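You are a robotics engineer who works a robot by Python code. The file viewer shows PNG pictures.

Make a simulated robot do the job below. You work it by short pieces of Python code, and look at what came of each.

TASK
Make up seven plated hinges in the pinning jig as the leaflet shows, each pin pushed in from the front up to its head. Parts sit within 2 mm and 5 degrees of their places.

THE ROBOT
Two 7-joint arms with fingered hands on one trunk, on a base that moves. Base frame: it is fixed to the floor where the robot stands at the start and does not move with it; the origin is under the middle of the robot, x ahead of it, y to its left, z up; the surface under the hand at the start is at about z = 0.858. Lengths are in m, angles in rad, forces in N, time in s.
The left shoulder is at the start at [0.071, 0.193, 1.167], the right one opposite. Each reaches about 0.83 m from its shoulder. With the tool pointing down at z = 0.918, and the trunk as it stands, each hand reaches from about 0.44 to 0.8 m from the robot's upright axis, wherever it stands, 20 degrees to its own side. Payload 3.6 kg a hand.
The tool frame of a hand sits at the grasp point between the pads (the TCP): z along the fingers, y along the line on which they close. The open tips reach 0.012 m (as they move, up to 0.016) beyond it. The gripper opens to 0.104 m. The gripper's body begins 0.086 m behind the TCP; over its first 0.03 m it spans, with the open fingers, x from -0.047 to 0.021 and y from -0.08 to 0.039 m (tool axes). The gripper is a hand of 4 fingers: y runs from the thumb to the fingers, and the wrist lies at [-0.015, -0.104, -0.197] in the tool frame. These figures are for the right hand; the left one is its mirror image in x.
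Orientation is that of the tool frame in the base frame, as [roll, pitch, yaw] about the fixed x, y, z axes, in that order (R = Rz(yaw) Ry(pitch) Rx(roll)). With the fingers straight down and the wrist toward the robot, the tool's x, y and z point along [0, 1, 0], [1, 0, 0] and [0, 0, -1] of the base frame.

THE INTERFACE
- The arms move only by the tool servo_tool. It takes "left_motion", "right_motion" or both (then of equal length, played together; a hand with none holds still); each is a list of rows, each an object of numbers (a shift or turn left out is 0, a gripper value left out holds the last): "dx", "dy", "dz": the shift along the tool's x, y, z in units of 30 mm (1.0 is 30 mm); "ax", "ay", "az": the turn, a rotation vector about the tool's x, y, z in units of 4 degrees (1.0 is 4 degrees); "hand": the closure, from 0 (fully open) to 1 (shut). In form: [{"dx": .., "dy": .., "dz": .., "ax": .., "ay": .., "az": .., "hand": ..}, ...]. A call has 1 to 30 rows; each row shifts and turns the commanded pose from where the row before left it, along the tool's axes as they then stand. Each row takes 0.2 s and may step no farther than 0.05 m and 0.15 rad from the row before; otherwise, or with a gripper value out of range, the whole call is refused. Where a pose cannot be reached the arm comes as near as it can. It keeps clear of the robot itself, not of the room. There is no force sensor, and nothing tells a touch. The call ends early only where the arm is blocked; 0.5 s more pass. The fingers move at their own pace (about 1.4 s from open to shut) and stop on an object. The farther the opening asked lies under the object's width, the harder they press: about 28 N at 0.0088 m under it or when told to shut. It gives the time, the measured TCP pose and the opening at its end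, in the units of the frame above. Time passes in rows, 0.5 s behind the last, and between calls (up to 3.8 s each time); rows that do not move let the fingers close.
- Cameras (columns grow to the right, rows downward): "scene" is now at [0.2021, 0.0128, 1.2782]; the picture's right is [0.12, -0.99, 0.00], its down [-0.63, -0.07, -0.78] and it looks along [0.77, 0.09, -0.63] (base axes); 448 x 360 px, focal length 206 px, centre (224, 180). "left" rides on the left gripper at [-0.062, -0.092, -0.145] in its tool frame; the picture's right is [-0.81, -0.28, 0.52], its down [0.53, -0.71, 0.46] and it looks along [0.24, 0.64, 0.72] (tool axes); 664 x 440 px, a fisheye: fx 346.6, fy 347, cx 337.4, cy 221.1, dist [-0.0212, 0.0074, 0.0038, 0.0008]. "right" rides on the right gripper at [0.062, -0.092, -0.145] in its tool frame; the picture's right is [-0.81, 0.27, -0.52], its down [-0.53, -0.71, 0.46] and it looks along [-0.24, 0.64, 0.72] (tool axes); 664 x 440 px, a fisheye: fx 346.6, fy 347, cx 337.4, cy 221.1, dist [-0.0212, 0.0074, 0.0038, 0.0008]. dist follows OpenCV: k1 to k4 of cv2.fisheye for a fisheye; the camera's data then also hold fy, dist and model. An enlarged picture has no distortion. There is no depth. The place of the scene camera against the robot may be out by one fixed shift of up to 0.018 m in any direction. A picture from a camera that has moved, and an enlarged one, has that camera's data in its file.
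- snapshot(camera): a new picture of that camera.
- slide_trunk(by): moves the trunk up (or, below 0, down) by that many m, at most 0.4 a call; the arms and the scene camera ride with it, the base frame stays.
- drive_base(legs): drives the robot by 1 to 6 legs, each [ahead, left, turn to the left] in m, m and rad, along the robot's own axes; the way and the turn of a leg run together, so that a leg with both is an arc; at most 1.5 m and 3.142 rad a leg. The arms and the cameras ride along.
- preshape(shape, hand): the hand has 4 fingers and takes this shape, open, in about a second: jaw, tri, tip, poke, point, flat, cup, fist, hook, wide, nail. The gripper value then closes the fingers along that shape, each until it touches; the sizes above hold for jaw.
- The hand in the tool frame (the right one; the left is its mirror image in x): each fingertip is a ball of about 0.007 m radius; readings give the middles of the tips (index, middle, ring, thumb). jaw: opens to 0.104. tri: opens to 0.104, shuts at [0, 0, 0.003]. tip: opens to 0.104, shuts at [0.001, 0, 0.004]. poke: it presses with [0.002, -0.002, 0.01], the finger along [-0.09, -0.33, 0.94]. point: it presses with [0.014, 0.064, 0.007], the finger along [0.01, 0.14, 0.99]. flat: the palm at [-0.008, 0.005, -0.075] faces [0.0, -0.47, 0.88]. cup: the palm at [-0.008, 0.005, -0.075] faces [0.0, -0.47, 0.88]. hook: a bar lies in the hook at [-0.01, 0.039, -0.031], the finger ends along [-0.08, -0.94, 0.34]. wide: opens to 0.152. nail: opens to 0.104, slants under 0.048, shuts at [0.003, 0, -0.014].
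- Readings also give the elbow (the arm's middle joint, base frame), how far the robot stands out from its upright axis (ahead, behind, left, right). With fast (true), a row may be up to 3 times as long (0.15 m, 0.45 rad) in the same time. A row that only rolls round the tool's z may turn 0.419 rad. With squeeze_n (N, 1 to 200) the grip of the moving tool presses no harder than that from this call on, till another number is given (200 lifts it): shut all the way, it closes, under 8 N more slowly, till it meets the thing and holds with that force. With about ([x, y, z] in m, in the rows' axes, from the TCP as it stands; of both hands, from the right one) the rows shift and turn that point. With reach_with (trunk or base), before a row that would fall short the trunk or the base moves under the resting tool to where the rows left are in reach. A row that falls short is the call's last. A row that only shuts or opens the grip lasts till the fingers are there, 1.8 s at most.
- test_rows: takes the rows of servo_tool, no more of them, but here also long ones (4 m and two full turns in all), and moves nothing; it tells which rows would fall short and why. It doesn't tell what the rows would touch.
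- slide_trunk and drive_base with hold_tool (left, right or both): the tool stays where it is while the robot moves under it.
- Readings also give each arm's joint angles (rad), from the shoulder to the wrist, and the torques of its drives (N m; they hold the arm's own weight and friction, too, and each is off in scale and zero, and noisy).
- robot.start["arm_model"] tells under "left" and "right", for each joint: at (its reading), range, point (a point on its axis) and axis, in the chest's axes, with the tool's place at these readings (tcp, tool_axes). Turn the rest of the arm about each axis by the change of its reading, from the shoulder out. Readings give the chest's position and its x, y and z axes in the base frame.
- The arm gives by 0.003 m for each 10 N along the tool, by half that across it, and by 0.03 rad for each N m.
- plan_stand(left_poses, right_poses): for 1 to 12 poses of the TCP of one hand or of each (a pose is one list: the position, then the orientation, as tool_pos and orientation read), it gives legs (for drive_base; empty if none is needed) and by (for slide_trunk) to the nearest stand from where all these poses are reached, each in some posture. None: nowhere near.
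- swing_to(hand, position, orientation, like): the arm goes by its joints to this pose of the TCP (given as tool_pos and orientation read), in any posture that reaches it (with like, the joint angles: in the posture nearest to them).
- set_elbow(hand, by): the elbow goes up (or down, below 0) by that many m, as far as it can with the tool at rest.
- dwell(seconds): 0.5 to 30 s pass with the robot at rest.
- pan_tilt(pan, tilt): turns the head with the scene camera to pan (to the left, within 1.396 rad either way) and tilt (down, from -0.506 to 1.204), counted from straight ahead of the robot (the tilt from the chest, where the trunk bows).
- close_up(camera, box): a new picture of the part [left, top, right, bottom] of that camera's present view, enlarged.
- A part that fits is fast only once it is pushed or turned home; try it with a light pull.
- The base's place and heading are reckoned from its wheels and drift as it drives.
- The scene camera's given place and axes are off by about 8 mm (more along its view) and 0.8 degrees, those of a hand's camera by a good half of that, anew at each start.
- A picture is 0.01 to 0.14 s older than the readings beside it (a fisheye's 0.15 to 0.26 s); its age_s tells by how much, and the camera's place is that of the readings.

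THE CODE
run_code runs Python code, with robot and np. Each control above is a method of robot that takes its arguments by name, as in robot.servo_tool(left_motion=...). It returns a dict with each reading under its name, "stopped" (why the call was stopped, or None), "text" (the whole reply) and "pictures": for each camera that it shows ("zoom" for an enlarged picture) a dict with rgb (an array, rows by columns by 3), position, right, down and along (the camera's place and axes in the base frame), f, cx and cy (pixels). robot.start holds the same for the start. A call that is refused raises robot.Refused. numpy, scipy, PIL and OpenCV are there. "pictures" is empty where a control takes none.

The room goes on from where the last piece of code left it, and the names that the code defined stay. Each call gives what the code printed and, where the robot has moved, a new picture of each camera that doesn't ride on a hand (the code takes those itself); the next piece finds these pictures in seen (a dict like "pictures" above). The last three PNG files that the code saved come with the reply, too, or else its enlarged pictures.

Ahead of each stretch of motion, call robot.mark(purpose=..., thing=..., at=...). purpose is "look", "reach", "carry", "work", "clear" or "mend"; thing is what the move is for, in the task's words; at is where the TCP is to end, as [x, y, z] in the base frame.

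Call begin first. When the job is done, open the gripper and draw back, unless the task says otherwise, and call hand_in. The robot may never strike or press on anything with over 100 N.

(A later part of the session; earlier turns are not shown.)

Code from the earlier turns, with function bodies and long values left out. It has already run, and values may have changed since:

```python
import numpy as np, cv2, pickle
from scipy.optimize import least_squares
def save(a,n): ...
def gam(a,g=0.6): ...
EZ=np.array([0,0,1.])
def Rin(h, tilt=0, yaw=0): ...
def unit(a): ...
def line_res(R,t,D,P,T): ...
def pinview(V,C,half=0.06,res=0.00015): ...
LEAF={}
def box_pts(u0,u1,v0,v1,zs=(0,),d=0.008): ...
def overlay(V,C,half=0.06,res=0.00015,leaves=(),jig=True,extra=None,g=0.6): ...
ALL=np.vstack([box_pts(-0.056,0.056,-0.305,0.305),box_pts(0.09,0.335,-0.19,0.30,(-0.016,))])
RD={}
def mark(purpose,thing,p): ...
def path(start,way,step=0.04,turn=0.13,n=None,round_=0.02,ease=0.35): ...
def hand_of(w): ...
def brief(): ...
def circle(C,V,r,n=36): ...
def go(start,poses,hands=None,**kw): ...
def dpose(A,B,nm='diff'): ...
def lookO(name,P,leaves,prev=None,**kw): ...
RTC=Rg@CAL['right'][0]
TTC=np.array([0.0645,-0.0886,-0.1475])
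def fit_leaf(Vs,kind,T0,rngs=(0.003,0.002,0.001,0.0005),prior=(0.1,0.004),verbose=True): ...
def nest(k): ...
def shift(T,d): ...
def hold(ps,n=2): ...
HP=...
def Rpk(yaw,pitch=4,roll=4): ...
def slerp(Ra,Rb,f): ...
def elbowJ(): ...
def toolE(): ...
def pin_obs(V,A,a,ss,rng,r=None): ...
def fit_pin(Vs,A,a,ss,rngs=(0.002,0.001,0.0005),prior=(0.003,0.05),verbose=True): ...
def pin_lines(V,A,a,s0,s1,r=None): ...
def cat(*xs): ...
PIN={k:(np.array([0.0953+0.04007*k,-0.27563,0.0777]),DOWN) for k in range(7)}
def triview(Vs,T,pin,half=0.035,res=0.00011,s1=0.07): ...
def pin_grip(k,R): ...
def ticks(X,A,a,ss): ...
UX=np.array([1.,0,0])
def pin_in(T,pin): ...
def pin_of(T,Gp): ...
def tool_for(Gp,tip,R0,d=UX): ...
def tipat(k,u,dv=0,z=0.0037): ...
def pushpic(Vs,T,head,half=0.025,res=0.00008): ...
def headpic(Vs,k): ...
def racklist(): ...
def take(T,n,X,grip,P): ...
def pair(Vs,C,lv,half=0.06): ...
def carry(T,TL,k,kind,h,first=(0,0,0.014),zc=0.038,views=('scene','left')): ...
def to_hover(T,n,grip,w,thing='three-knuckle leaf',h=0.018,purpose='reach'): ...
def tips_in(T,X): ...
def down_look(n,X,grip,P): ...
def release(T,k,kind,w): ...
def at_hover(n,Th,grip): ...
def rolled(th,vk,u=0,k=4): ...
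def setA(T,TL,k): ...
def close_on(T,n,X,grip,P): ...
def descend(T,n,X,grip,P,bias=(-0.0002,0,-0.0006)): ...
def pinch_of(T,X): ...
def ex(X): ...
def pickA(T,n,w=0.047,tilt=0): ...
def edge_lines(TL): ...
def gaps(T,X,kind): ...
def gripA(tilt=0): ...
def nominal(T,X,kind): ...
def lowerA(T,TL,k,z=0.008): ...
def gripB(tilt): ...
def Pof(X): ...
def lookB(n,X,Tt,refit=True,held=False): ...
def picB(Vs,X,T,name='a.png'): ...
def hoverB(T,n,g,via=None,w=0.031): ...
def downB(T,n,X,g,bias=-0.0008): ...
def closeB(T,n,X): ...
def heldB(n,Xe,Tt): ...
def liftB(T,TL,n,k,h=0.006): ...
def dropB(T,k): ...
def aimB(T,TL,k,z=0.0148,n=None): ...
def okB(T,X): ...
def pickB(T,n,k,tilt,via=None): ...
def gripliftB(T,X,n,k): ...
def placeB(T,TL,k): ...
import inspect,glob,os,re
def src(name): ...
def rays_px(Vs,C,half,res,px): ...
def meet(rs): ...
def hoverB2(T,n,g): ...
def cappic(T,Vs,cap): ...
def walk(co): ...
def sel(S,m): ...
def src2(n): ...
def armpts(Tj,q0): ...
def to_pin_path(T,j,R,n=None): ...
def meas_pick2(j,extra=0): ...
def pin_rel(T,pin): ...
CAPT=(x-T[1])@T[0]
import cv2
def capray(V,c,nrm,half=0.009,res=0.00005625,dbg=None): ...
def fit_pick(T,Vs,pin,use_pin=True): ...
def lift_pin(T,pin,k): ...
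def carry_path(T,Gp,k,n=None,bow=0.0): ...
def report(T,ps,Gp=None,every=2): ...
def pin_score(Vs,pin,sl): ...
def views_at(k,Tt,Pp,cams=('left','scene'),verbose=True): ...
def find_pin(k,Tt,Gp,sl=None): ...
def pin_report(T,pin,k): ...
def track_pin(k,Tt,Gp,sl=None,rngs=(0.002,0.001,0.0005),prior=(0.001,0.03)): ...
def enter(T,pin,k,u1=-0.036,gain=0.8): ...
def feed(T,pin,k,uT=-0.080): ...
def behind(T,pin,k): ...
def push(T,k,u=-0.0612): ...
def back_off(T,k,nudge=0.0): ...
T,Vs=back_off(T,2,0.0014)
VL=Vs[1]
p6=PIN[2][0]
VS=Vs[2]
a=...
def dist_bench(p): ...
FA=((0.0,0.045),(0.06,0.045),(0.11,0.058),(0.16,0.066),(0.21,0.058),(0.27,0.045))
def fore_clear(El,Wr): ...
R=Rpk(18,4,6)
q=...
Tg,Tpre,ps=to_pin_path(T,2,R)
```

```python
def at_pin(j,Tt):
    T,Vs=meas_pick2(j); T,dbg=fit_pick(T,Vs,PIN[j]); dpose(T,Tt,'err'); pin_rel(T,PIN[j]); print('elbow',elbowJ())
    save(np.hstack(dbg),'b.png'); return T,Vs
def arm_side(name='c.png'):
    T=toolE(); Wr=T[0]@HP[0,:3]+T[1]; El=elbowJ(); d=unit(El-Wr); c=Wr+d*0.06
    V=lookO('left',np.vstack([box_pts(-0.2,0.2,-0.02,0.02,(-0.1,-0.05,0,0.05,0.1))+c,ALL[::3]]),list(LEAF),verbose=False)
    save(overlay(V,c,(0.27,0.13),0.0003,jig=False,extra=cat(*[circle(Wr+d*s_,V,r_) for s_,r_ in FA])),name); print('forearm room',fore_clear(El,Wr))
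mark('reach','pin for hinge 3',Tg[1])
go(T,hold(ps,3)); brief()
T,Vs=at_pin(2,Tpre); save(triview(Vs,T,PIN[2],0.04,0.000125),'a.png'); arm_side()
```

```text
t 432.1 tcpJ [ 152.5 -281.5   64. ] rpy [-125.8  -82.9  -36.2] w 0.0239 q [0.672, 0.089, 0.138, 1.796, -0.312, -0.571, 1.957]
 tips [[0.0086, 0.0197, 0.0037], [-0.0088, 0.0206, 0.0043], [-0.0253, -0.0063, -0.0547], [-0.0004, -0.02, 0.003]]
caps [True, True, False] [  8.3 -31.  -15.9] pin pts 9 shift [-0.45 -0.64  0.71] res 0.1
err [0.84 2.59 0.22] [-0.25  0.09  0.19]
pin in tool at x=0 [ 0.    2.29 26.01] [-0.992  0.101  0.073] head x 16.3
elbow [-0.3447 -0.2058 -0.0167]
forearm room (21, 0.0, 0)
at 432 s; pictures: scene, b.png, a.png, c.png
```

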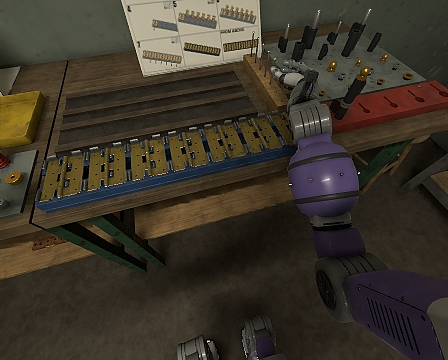

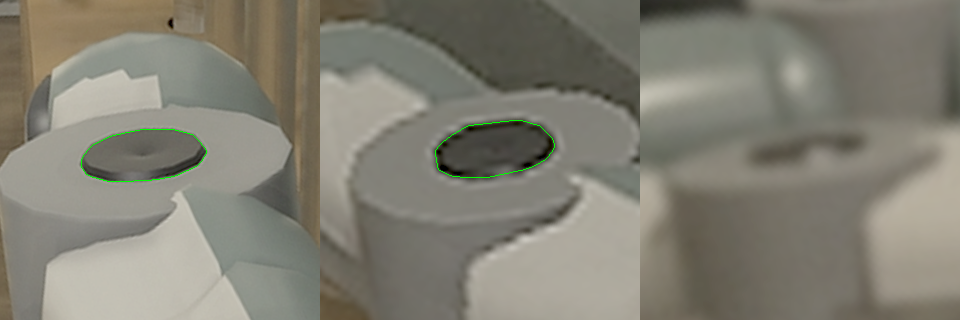

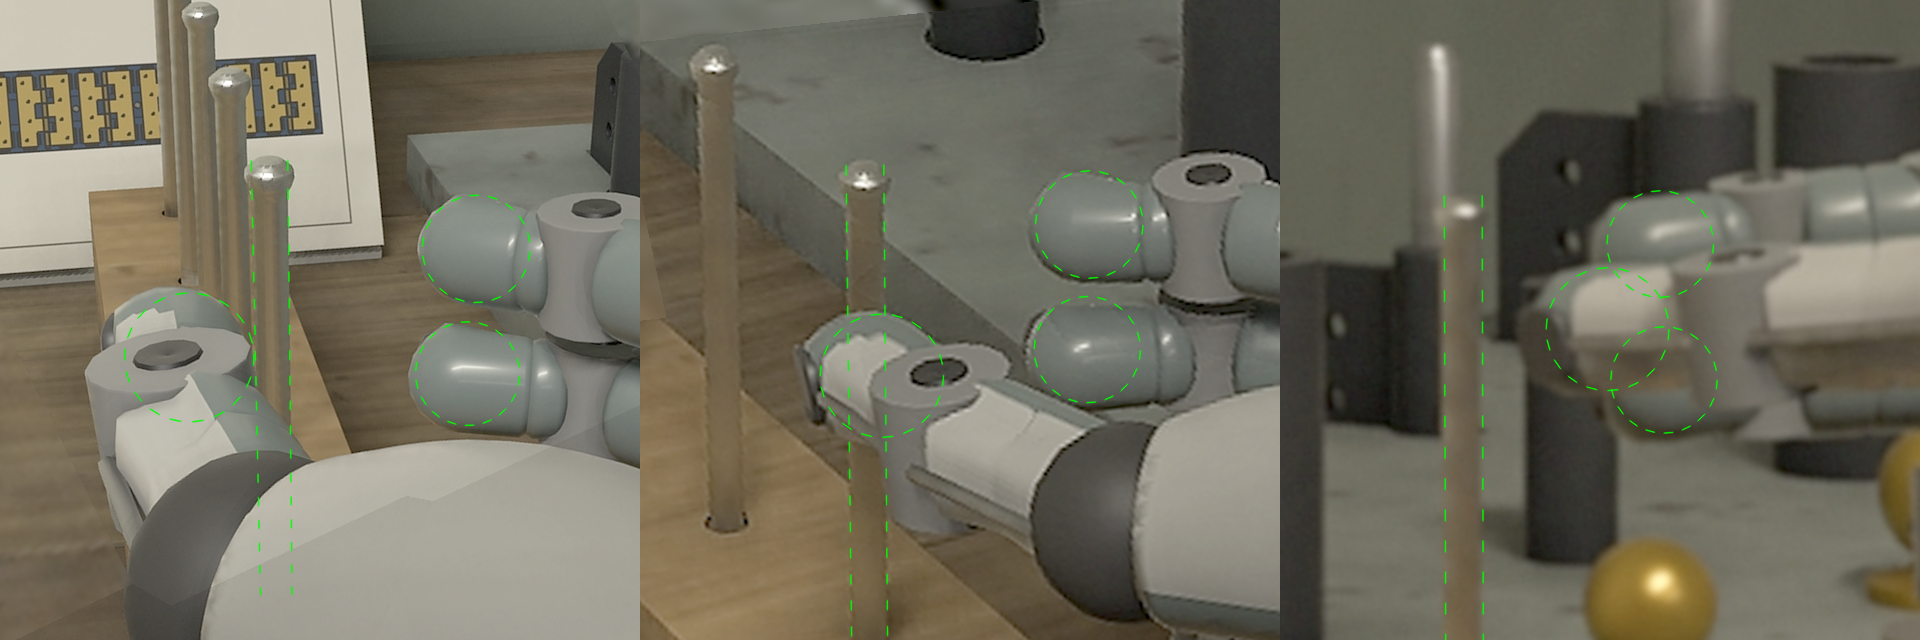

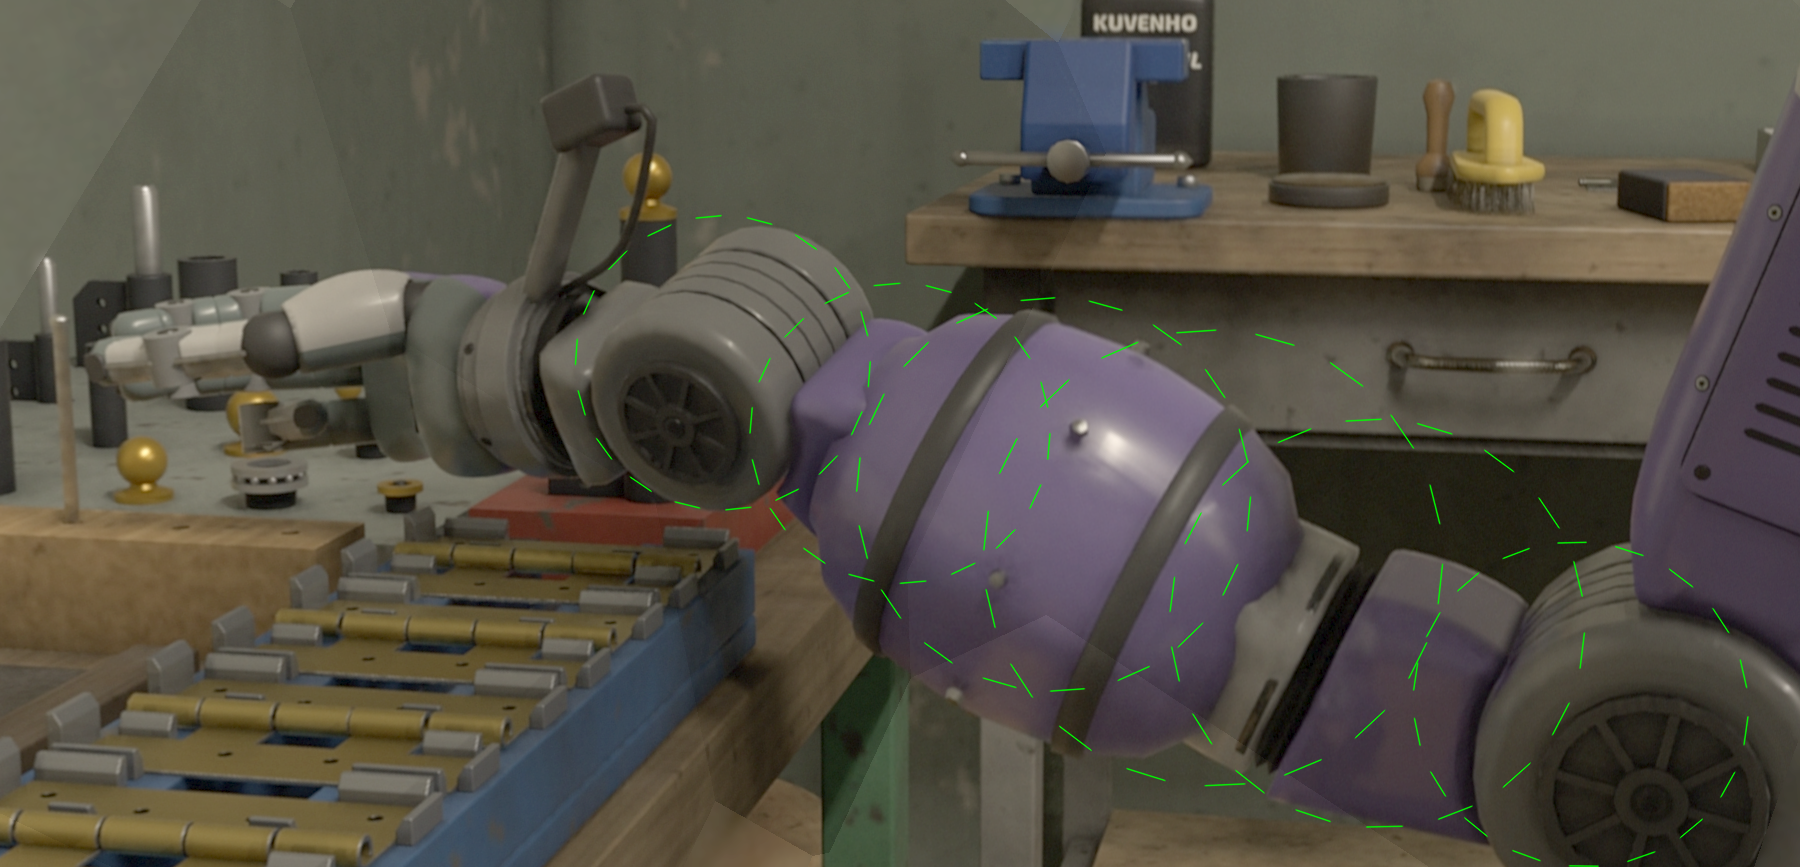

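```python
def pin_grip(k,R): return R,np.r_[PIN[k][0][:2],0.0612]-R@[0,-0.0005,0.0033]
def go_in(T,j,R):
    Tg=pin_grip(j,R)
    go(T,hold(path(T,[(Tg[0],Tg[1]-Tg[0][:,2]*0.012),Tg],n=4,round_=0.006,ease=0.8),3)); brief()
    T,Vs=at_pin(j,Tg); save(triview(Vs,T,PIN[j],0.025,0.00008),'a.png'); return T,Vs
T,Vs=go_in(T,2,R)
```

```text
t 433.6 tcpJ [ 175.9 -277.8   63.2] rpy [-121.6  -82.5  -40.5] w 0.0239 q [0.731, 0.147, 0.063, 1.703, -0.398, -0.572, 2.114]
 tips [[0.0086, 0.0197, 0.0037], [-0.0088, 0.0206, 0.0043], [-0.0253, -0.0063, -0.0547], [-0.0004, -0.02, 0.003]]
caps [True, True, False] [  8.2 -31.  -15.9] pin pts 9 shift [-1.42 -0.57  0.38] res 0.1
err [ 0.1  -0.64  0.85] [0.42 0.07 0.16]
pin in tool at x=0 [ 0.   -1.14  3.4 ] [-0.991  0.112  0.069] head x 15.4
elbow [-0.3244 -0.2251 -0.0092]
at 434 s; pictures: scene, b.png, a.png
```

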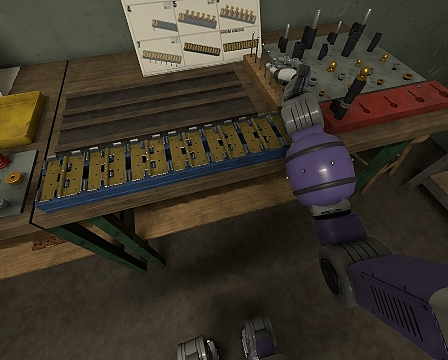

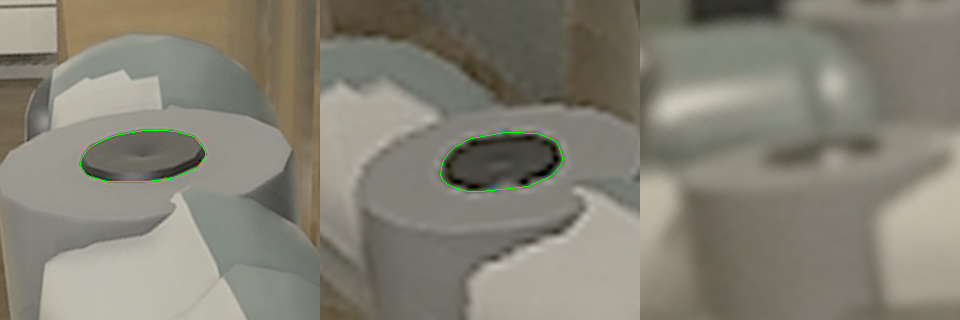

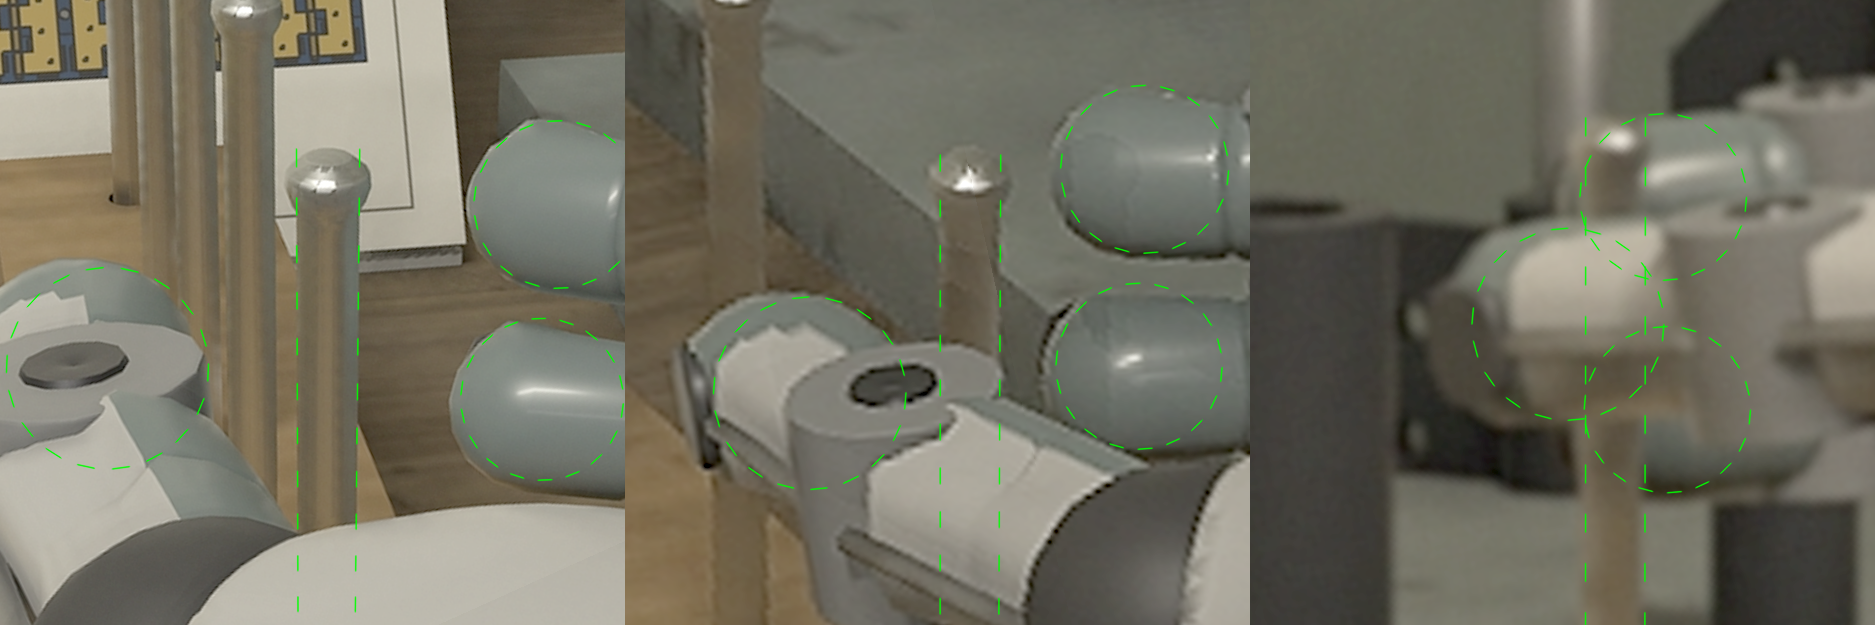

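```python
def close_pin(T,j):
    go(T,[T]*3,[1.0,None,None],squeeze_n=8); brief()
    T0=T; T,Vs=meas_pick2(j); T,dbg=fit_pick((T[0],T0[1]),Vs,PIN[j],use_pin=False); dpose(T,T0,'moved')
    pin=fit_pin(Vs,*PIN[j],[np.r_[0.007,0.009,0.011],np.r_[0.006,np.arange(0.036,0.068,0.003)],np.r_[0.006,np.arange(0.032,0.068,0.003)]]); pin_rel(T,pin); print(pin)
    save(triview(Vs,T,pin,0.025,0.00008),'b.png')
    G=pin_in(T,pin); p0=G[0]-G[1]*G[0][0]/G[1][0]
    return T,pin,Vs,(RD['right_grip_width']<0.005 and abs(p0[1])<0.0025 and 0.0005<p0[2]<0.0045 and pin[1][2]<-0.999)
T,pin,Vs,ok=close_pin(T,2); print(ok)
if ok:
    T,pin,Vs=lift_pin(T,pin,3); Gp=pin_in(T,pin); del PIN[2]
    def carry_path(T,Gp,k,n=None,bow=0.0):
        piv=Gp[0]+0.024*Gp[1]; a=unit(np.array([Gp[1][0],0.05,Gp[1][2]+0.11])); Ge=(piv-0.024*a,a)
        Tm=tool_for(Ge,tipat(k,-0.064,0,0.012),Rin('right')); p0=T[1]; p1=Tm[1]
        way=[(slerp(T[0],Tm[0],0.04),p0+[-0.02,0.02,0.012]),(slerp(T[0],Tm[0],0.55),np.r_[0.55*p1[0]+0.45*p0[0]+0.02,0.5*(p0[1]+p1[1])+bow,0.13]),(slerp(T[0],Tm[0],0.97),p1+[0.012,-0.01,0.045]),Tm]
        return Ge,Tm,path(T,way,step=0.044,turn=0.135,round_=0.05,ease=0.35,n=n)
    Ge,Tm,ps=carry_path(T,Gp,3); report(T,ps,Ge,3)
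```

```text
t 435.3 tcpJ [ 175.8 -277.7   63.2] rpy [-122.6  -82.5  -39.4] w 0.0014 q [0.731, 0.147, 0.063, 1.705, -0.396, -0.572, 2.112]
 tips [[0.009, 0.0037, 0.0038], [-0.0084, 0.0064, 0.004], [-0.0251, -0.0074, -0.0603], [-0.0003, -0.009, 0.002]]
caps [True, True, False] [  8.5 -19.7 -16.8] pin pts 0 shift [ 0.21  0.49 -0.11] res 0.0
moved [ 0.21  0.49 -0.11] [-0.14  0.04  0.07]
pin [('right', 3, 2, 4.54), ('scene', 12, 5, 4.74), ('left', 14, 14, 4.61)]
pin in tool at x=0 [ 0.   -1.99  0.96] [-0.985  0.135  0.108] head x 15.2
(array([ 0.1724, -0.2749,  0.0777]), array([ 0.0447, -0.0127, -0.9989]))
False
at 435 s; pictures: scene, b.png
```

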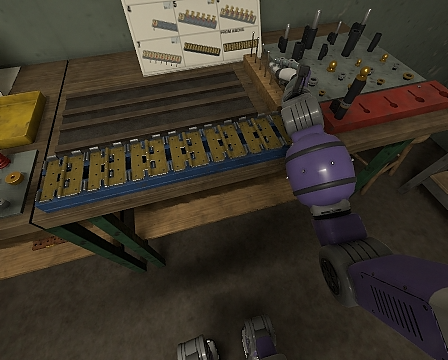

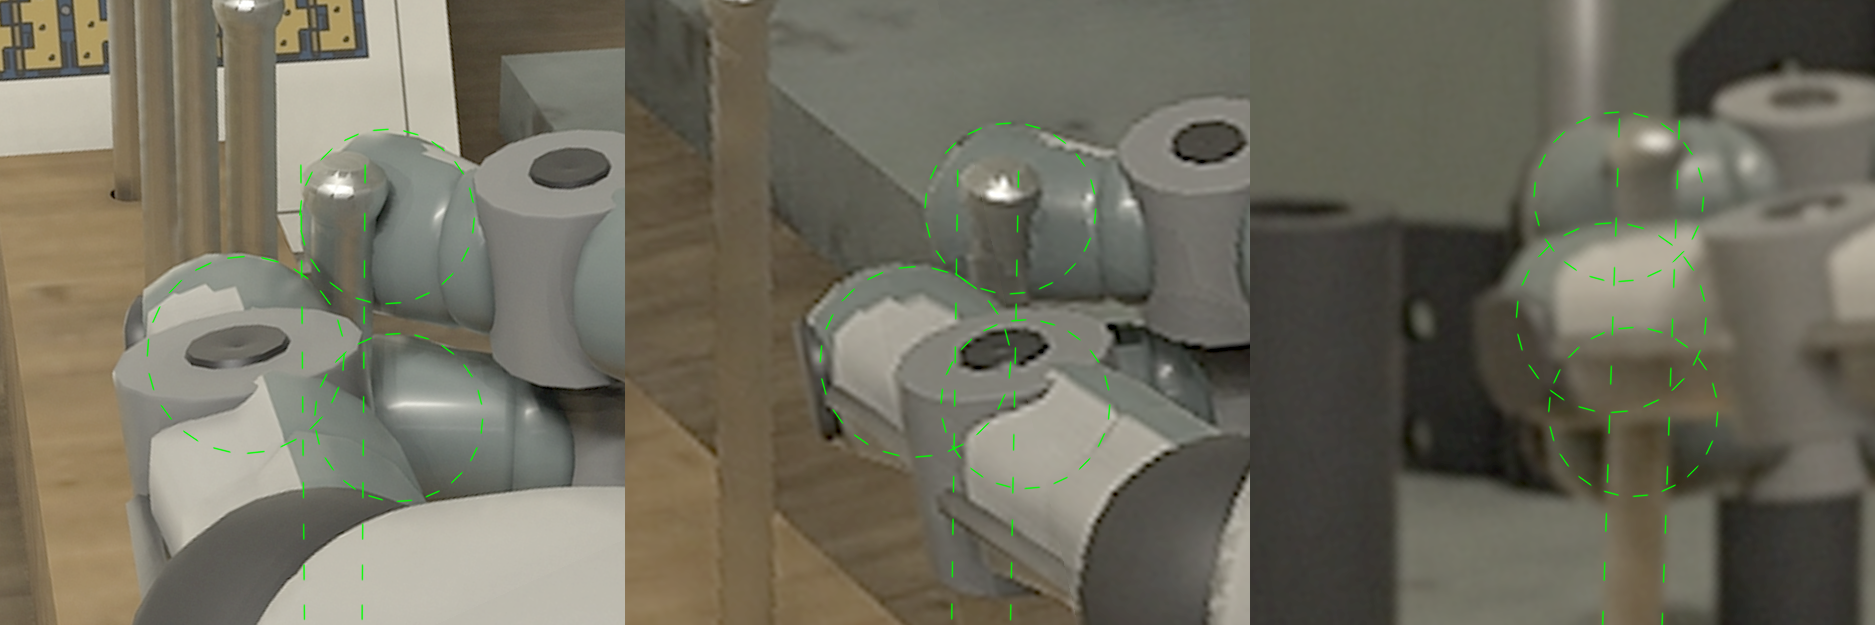

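```python
Cc=T[1]+T[0][:,2]*0.008
x,e=meet(rays_px(Vs,Cc,0.025,0.00008,[(346,184),(1001-625,188),(1648-1250,147)])); print(x*1000,e)
hole=np.r_[PIN[2][0][:2],-0.012]; a=unit(hole-x); pin=(x-0.0026*a,a); pin_rel(T,pin); print(pin)
for V in Vs[1:]:
    D,ok,e,wd=pin_obs(V,*pin,np.arange(0.032,0.07,0.003),0.0015); print(V.name,ok.astype(int),(e*1000).round(1),(wd*1000).round(1))
save(np.hstack([overlay(X,pin[0]+0.035*pin[1],(0.03,0.05),0.0001,jig=False,extra=cat(pin_lines(X,*pin,0.006,0.07),circle(pin[0]+0.0026*pin[1],X,0.0033))) for X in Vs]),'a.png')
```

```text
[ 173.2522 -276.3054   75.3716] [np.float64(0.28), np.float64(0.26), np.float64(0.17)]
pin in tool at x=0 [ 0.   -0.77  1.11] [-0.989  0.11   0.096] head x 15.7
(array([ 0.1732, -0.2763,  0.078 ]), array([ 0.025 ,  0.0077, -0.9997]))
scene [1 1 1 1 1 1 1 1 1 1 1 1 1] [-0.6  0.4  1.6 -0.1  0.1  0.1  0.1  0.2  0.2  0.2  0.4  0.4  0.3] [4.3 5.1 4.7 5.1 4.9 4.7 4.8 4.8 4.6 4.3 5.  4.9 4.8]
left [1 1 1 1 1 1 1 1 1 1 1 1 1] [0.3 0.2 0.3 0.3 0.3 0.3 0.3 0.4 0.4 0.4 0.5 0.5 0.5] [4.7 4.3 4.5 4.9 4.8 4.7 4.5 4.5 4.5 4.6 4.6 4.6 4.7]
at 435 s; pictures: a.png
```

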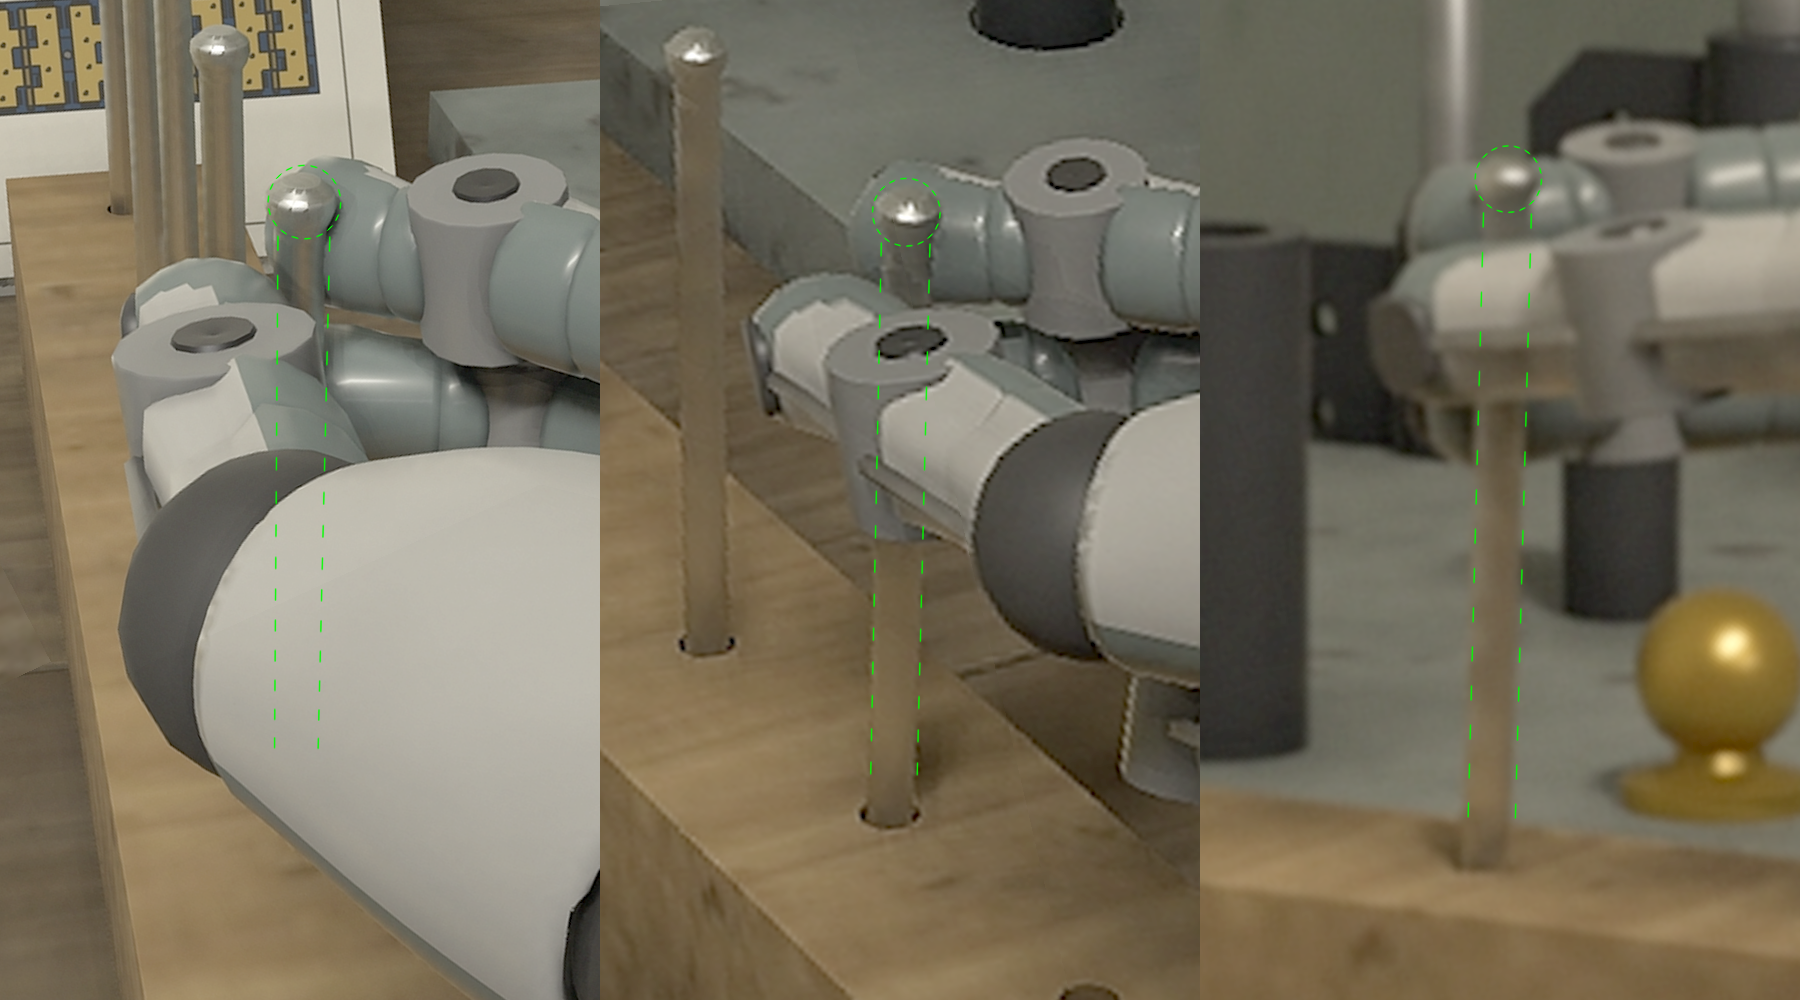

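```python
def capray_side(V,c,nrm,half=0.009,res=0.00005625,dbg=None):
    """grazing view: matched filter of a thin dark ellipse on the light face"""
    p=pinview(V,np.array(c,float),half,res); G=p.pts(); im=gam(V.sample(G),0.6); gr=cv2.GaussianBlur(im.astype(np.float32).mean(2),(0,0),1.5)
    gr=np.minimum(gr,np.percentile(gr[120:200,100:220],70))
    cs=abs(unit(c-V.t)@nrm); hor=unit(np.cross(c-V.t,nrm)); ex=unit(G[0,1]-G[0,0]); ey=unit(G[1,0]-G[0,0]); h=unit(np.array([hor@ex,hor@ey]))
    yy,xx=np.mgrid[-45:46,-100:101]*res; a=xx*h[0]+yy*h[1]; b=-xx*h[1]+yy*h[0]; rb=0.00335*cs+0.00035
    inn=((a/0.00335)**2+(b/rb)**2<1); out=((a/0.005)**2+(b/(rb+0.0006))**2<1)&~((a/0.0036)**2+(b/(rb+0.0002))**2<1)
    K=(out/out.sum()-inn/inn.sum()).astype(np.float32); Rr=cv2.filter2D(gr,-1,K); m=np.zeros_like(Rr); m[100:220,100:220]=1
    y,x=np.unravel_index(np.argmax(Rr*m),Rr.shape); ok=Rr[y,x]>8
    im=np.ascontiguousarray(im); cv2.ellipse(im,((float(x),float(y)),(0.0067/res,2*rb/res),float(np.degrees(np.arctan2(h[1],h[0])))),(0,255,0) if ok else (255,0,0),1)
    if dbg is not None: dbg.append(im)
    return rays_px([V],c,half,res,[(x,y)])[0][1] if ok else None
def fit_pick(T,Vs,pin,use_pin=True):
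    dbg=[]; cap0=CAPT+[0,0.85*(RD['right_fingertips'][3][1]+0.0216),0]; V=Vs[0]; V.R=T[0]@RTC; V.t=T[1]+T[0]@TTC; nrm=T[0][:,0]
    d0=capray(V,T[0]@cap0+T[1],nrm,dbg=dbg)
    if d0 is None: cap=cap0
    else: d=T[0].T@d0; cap=TTC+d*(CAPT[0]-TTC[0])/d[0] if False else TTC+d*(d@(cap0-TTC))
    c=T[0]@cap+T[1]; obs=[(Vs[1].t,capray(Vs[1],c,nrm,dbg=dbg)),(Vs[2].t,capray_side(Vs[2],c,nrm,dbg=dbg))]
    ss=np.arange(0.007,0.024,0.002); ok=np.zeros(len(ss),bool)
    if use_pin:
        D,ok,e,wd=pin_obs(V,*pin,ss,0.004); ok&=np.abs(wd-0.0048)<0.0004
        if ok.any(): ok&=np.abs(e-np.median(e[ok]))<0.0003
    def f(x):
        o=list(x/0.003)
        for (t,d),sg in zip(obs,(0.0002,0.0002)):
            if d is not None: o+=list(np.cross(c+x-t,d)/sg)
        if ok.sum()>2: o+=list(line_res(V.R,V.t+x,D[ok],pin[0]+np.outer(ss[ok],pin[1]),np.tile(pin[1],(ok.sum(),1)))/0.0003/np.sqrt(ok.sum()))
        return o
    s=least_squares(f,np.zeros(3),x_scale=1e-3); T=shift(T,s.x); V.t=V.t+s.x
    print('caps',[d0 is not None]+[o[1] is not None for o in obs],(cap*1000).round(1),'pin pts',int(ok.sum()),'shift',(s.x*1000).round(2),'res',np.abs(s.fun[3:]).max().round(1) if len(s.fun)>3 else None)
    return T,dbg
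T2,dbg=fit_pick(T,Vs,pin,use_pin=False); pin_rel(T2,pin); save(np.hstack(dbg),'b.png'); save(triview(Vs,T2,pin,0.025,0.00008),'a.png')
```

```text
caps [True, True, True] [  8.5 -19.7 -16.8] pin pts 0 shift [ 0.65 -0.34 -0.36] res 0.1
pin in tool at x=0 [ 0.  -1.3  0.6] [-0.989  0.11   0.096] head x 15.9
at 435 s; pictures: b.png, a.png
```

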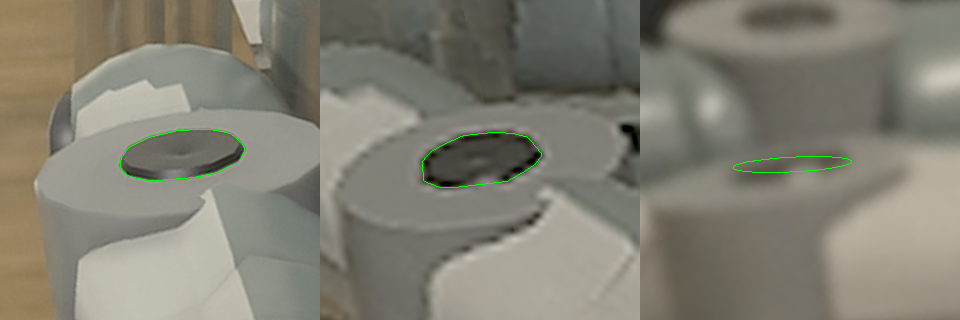

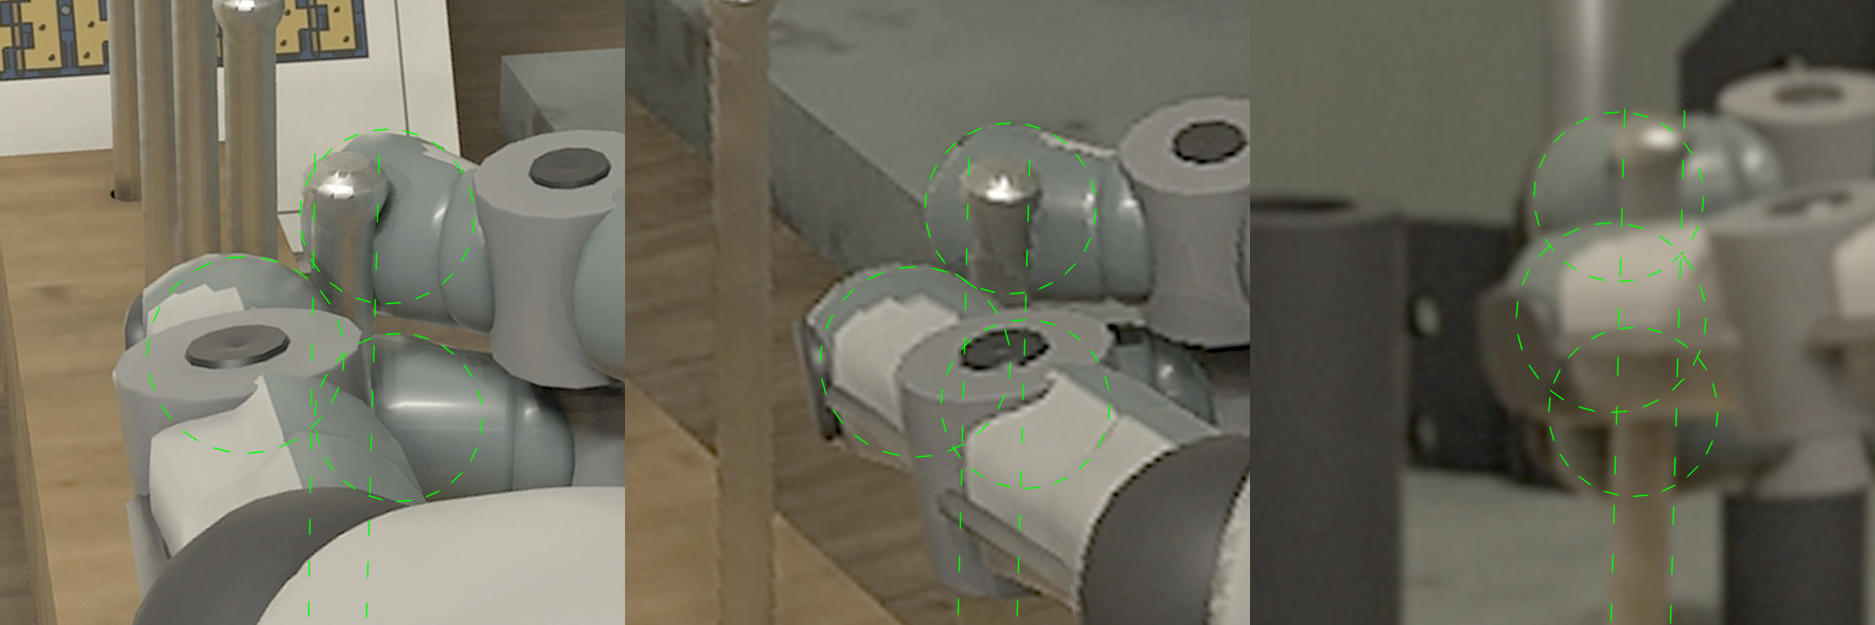

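```python
T=T2; Tg=shift(T,-T[0][:,2]*0.0024)
mark('mend','pin for hinge 3: grip nearer the fingertips',Tg[1])
go(T,[T,T]+[Tg]*5,[hand_of(0.016)]+[None]*6,squeeze_n=200); brief()
T,Vs=meas_pick2(2); T,dbg=fit_pick((T[0],Tg[1]),Vs,pin,use_pin=False); dpose(T,Tg,'err')
def stand_pin(Vs,pin0,j):
    """the standing pin: one tilt about the hole's middle"""
    hole=np.r_[PIN[j][0][:2],-0.012]; sl=[np.r_[0.007,0.009,0.011],np.arange(0.042,0.068,0.003),np.r_[0.007,np.arange(0.032,0.068,0.003)]]
    E=[]
    for V,s_ in zip(Vs,sl):
        D,ok,e,wd=pin_obs(V,*pin0,s_,0.002); ok&=np.abs(wd-0.0048)<0.0005; E.append((V,D[ok],s_[ok]))
    def mk(x): top=np.r_[pin0[0][:2]+x,0.0777]; return top,unit(hole-top)
    f=lambda x:np.concatenate([line_res(V.R,V.t,D,mk(x)[0]+np.outer(s_,mk(x)[1]),np.tile(mk(x)[1],(len(s_),1)))/0.0003 for V,D,s_ in E]+[x/0.003])
    s=least_squares(f,np.zeros(2),x_scale=1e-3,loss='cauchy'); print('pts',[len(e[1]) for e in E],'top',(mk(s.x)[0]*1000).round(2)); return mk(s.x)
pin=stand_pin(Vs,pin,2); pin_rel(T,pin)
save(np.hstack(dbg),'b.png'); save(triview(Vs,T,pin,0.025,0.00008),'a.png')
```

```text
t 437.7 tcpJ [ 172.7 -279.4   62.6] rpy [-122.   -82.6  -40.1] w 0.0164 q [0.726, 0.168, 0.047, 1.71, -0.405, -0.579, 2.143]
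 tips [[0.009, 0.0142, 0.0041], [-0.0076, 0.0153, 0.004], [-0.0246, -0.0074, -0.0545], [0.0, -0.0157, 0.0032]]
caps [True, True, True] [  8.3 -26.6 -16.2] pin pts 0 shift [-0.11 -0.06 -0.54] res 0.3
err [-0.11 -0.06 -0.54] [ 0.03 -0.1  -0.06]
pts [3, 9, 14] top [ 173.09 -278.73   77.7 ]
pin in tool at x=0 [0.   0.52 2.46] [-0.991  0.085  0.104] head x 16.4
at 438 s; pictures: scene, b.png, a.png
```

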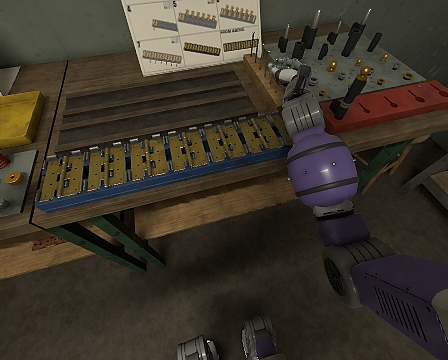

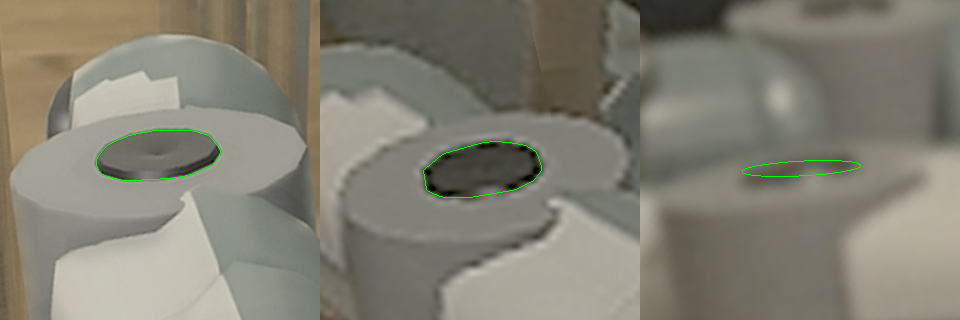

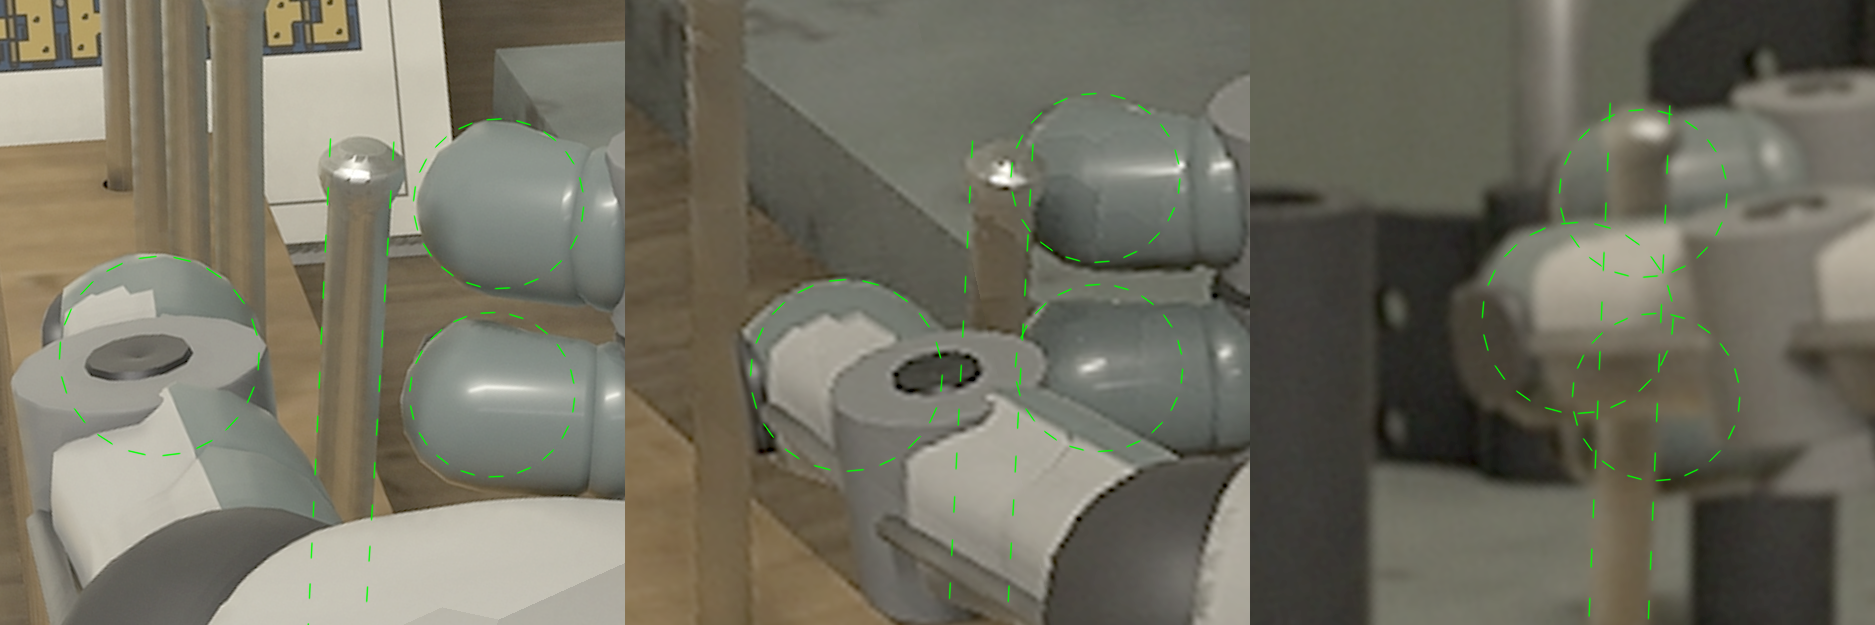

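```python
def close_pin(T,j,pin0):
    go(T,[T]*3,[1.0,None,None],squeeze_n=8); brief()
    T0=T; T,Vs=meas_pick2(j); T,dbg=fit_pick((T[0],T0[1]),Vs,PIN[j],use_pin=False); dpose(T,T0,'moved')
    p=T[0]@[0,-0.001,0.002]+T[1]; hole=np.r_[PIN[j][0][:2],-0.012]; a=unit(hole-p); top=p+a*(0.0777-p[2])/a[2]
    pin=stand_pin(Vs,stand_pin(Vs,(top,a),j),j); pin_rel(T,pin)
    save(triview(Vs,T,pin,0.025,0.00008),'b.png')
    G=pin_in(T,pin); p0=G[0]-G[1]*G[0][0]/G[1][0]
    return T,pin,Vs,(RD['right_grip_width']<0.005 and abs(p0[1]+0.0008)<0.002 and 0.0016<p0[2]<0.0045)
def carry_path(T,Gp,k,n=None,bow=0.0):
    piv=Gp[0]+0.024*Gp[1]; a=unit(np.array([Gp[1][0],0.05,Gp[1][2]+0.10])); Ge=(piv-0.024*a,a)
    Tm=tool_for(Ge,tipat(k,-0.064,0,0.012),Rin('right')); p0=T[1]; p1=Tm[1]
    way=[(slerp(T[0],Tm[0],0.04),p0+[-0.02,0.02,0.012]),(slerp(T[0],Tm[0],0.55),np.r_[0.55*p1[0]+0.45*p0[0]+0.02,0.5*(p0[1]+p1[1])+bow,0.13]),(slerp(T[0],Tm[0],0.97),p1+[0.012,-0.01,0.045]),Tm]
    return Ge,Tm,path(T,way,step=0.044,turn=0.135,round_=0.05,ease=0.35,n=n)
T,pin,Vs,ok=close_pin(T,2,pin); print(ok)
```

```text
t 439.4 tcpJ [ 173.2 -279.4   62.6] rpy [-122.6  -82.5  -39.4] w 0.0018 q [0.726, 0.166, 0.047, 1.709, -0.407, -0.579, 2.143]
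 tips [[0.0096, 0.0056, 0.0024], [-0.0085, 0.0072, 0.0038], [-0.026, -0.0071, -0.0616], [-0.0003, -0.0096, 0.0037]]
caps [True, True, True] [  8.7 -19.8 -16.8] pin pts 0 shift [ 1.34 -0.15 -0.47] res 0.0
moved [ 1.34 -0.15 -0.47] [-0.03  0.1   0.06]
pts [3, 9, 14] top [ 173.07 -277.52   77.7 ]
pts [3, 9, 14] top [ 172.99 -277.47   77.7 ]
pin in tool at x=0 [ 0.   -1.06  1.48] [-0.99   0.098  0.102] head x 16.6
False
at 439 s; pictures: scene, b.png
```

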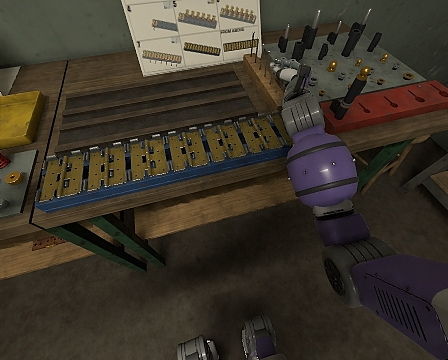

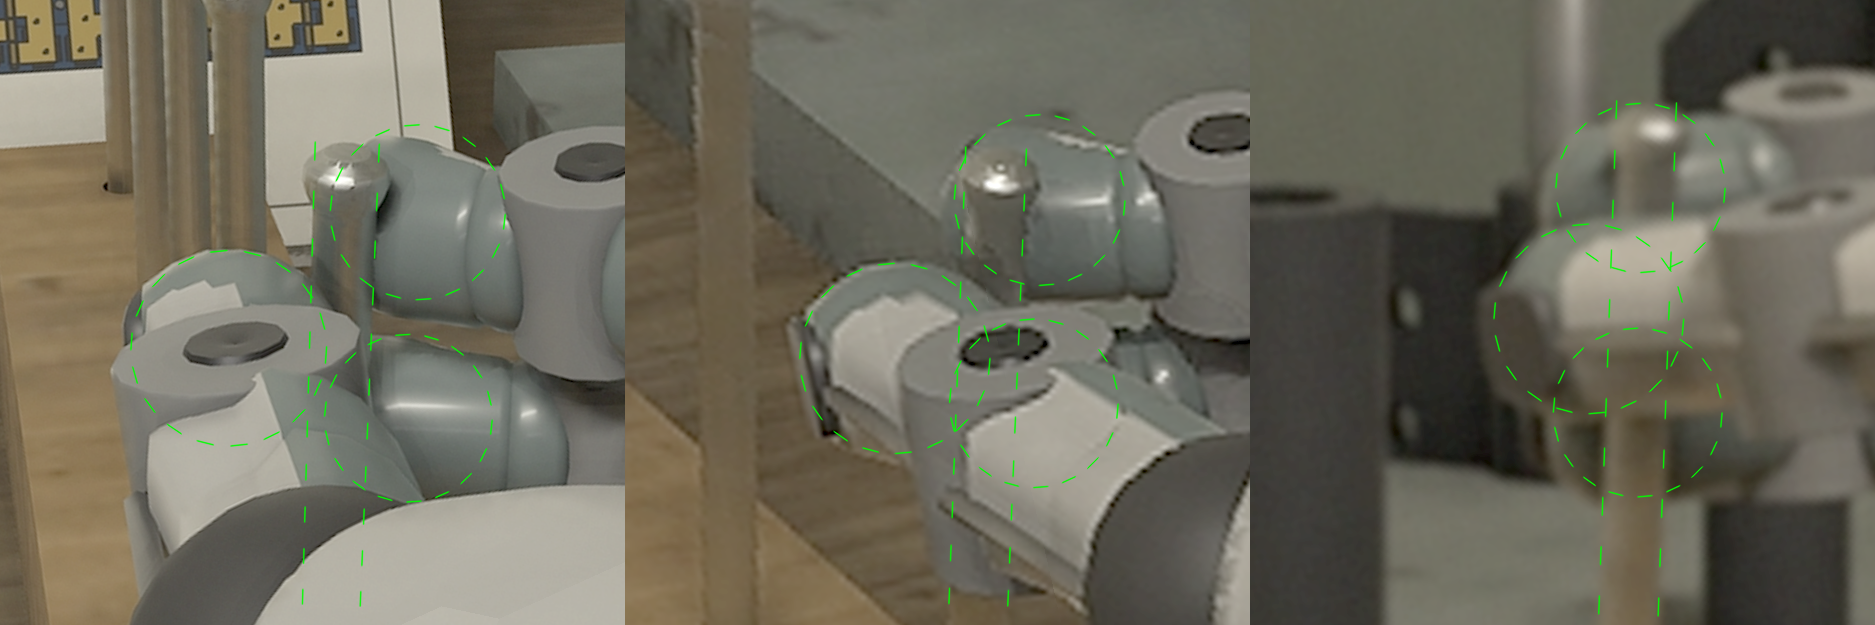

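```python
_s=inspect.getsource(fit_pick).replace("cap=TTC+d*(CAPT[0]-TTC[0])/d[0] if False else TTC+d*(d@(cap0-TTC))","cap=TTC+d*(0.0082-TTC[0])/d[0]")
exec(_s)
T2,dbg=fit_pick(T,Vs,None,use_pin=False); pin_rel(T2,pin); T=T2
T,pin,Vs=lift_pin(T,pin,3); Gp=pin_in(T,pin); del PIN[2]
Ge,Tm,ps=carry_path(T,Gp,3); report(T,ps,Ge,3)
```

```text
caps [True, True, True] [  8.2 -19.2 -15.6] pin pts 0 shift [-1.19  0.12  0.63] res 0.0
pin in tool at x=0 [ 0.   -0.56  2.56] [-0.99   0.098  0.102] head x 16.1
t 441.1 tcpJ [ 171.7 -278.8  114.7] rpy [-122.6  -82.5  -39.4] w 0.0015 q [0.78, 0.25, -0.005, 1.822, -0.325, -0.756, 2.135]
 tips [[0.0096, 0.0056, 0.0024], [-0.0092, 0.007, 0.0038], [-0.0246, -0.0045, -0.0651], [0.0005, -0.0097, 0.0024]]
caps [True, True, True] [  8.2 -18.4 -14.5] pin pts 0 shift [ 6.1  -4.26 -2.16] res 0.7
err [ 5.1  -4.05 -2.41] [0. 0. 0.]
pin [('right', 4, 3, 4.69), ('scene', 10, 9, 4.66), ('left', 23, 19, 4.89)]
pin in tool at x=0 [ 0.   -0.9   0.45] [-0.989  0.066  0.13 ] head x 15.8
tip [ 180.  -276.1   20.4]
[ 163. -270.  118.] tip [ 175. -264.   28.] wrist [ -58. -242.  124.] elbow [-317. -215.   -7.] 0.0 0.52
[ 134. -237.  124.] tip [ 149. -248.   35.] wrist [ -89. -249.  120.] elbow [-350. -251.  -10.] 0.0 0.54
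[ 103. -200.  126.] tip [ 127. -229.   43.] wrist [-112. -262.  121.] elbow [-375. -311.    6.] 0.0 0.47
[  68. -160.  127.] tip [ 105. -203.   56.] wrist [-126. -271.  136.] elbow [-382. -384.   54.] 0.0 0.4
[  31. -118.  129.] tip [  83. -168.   74.] wrist [-130. -267.  167.] elbow [-361. -441.  131.] 0.0 0.33
[-12. -68. 118.] tip [  55. -117.   81.] wrist [-136. -237.  196.] elbow [-326. -458.  190.] 0.0 0.25
[-60. -15.  96.] tip [ 20. -54.  75.] wrist [-147. -181.  217.] elbow [-282. -438.  190.] 0.0 0.16
[-103.   34.   75.] tip [-16.  10.  67.] wrist [-162. -112.  234.] elbow [-225. -390.  173.] 0.0 0.12
[-140.   74.   54.] tip [-49.  67.  53.] wrist [-180.  -43.  240.] elbow [-172. -327.  177.] 0.0 0.14
[-155.   88.   12.] tip [-64.  87.  12.] wrist [-190.  -16.  206.] elbow [-168. -301.  157.] 0.0 0.19
27 rows; max turn 0.132 step 0.026 True
at 441 s; pictures: scene, a.png
```

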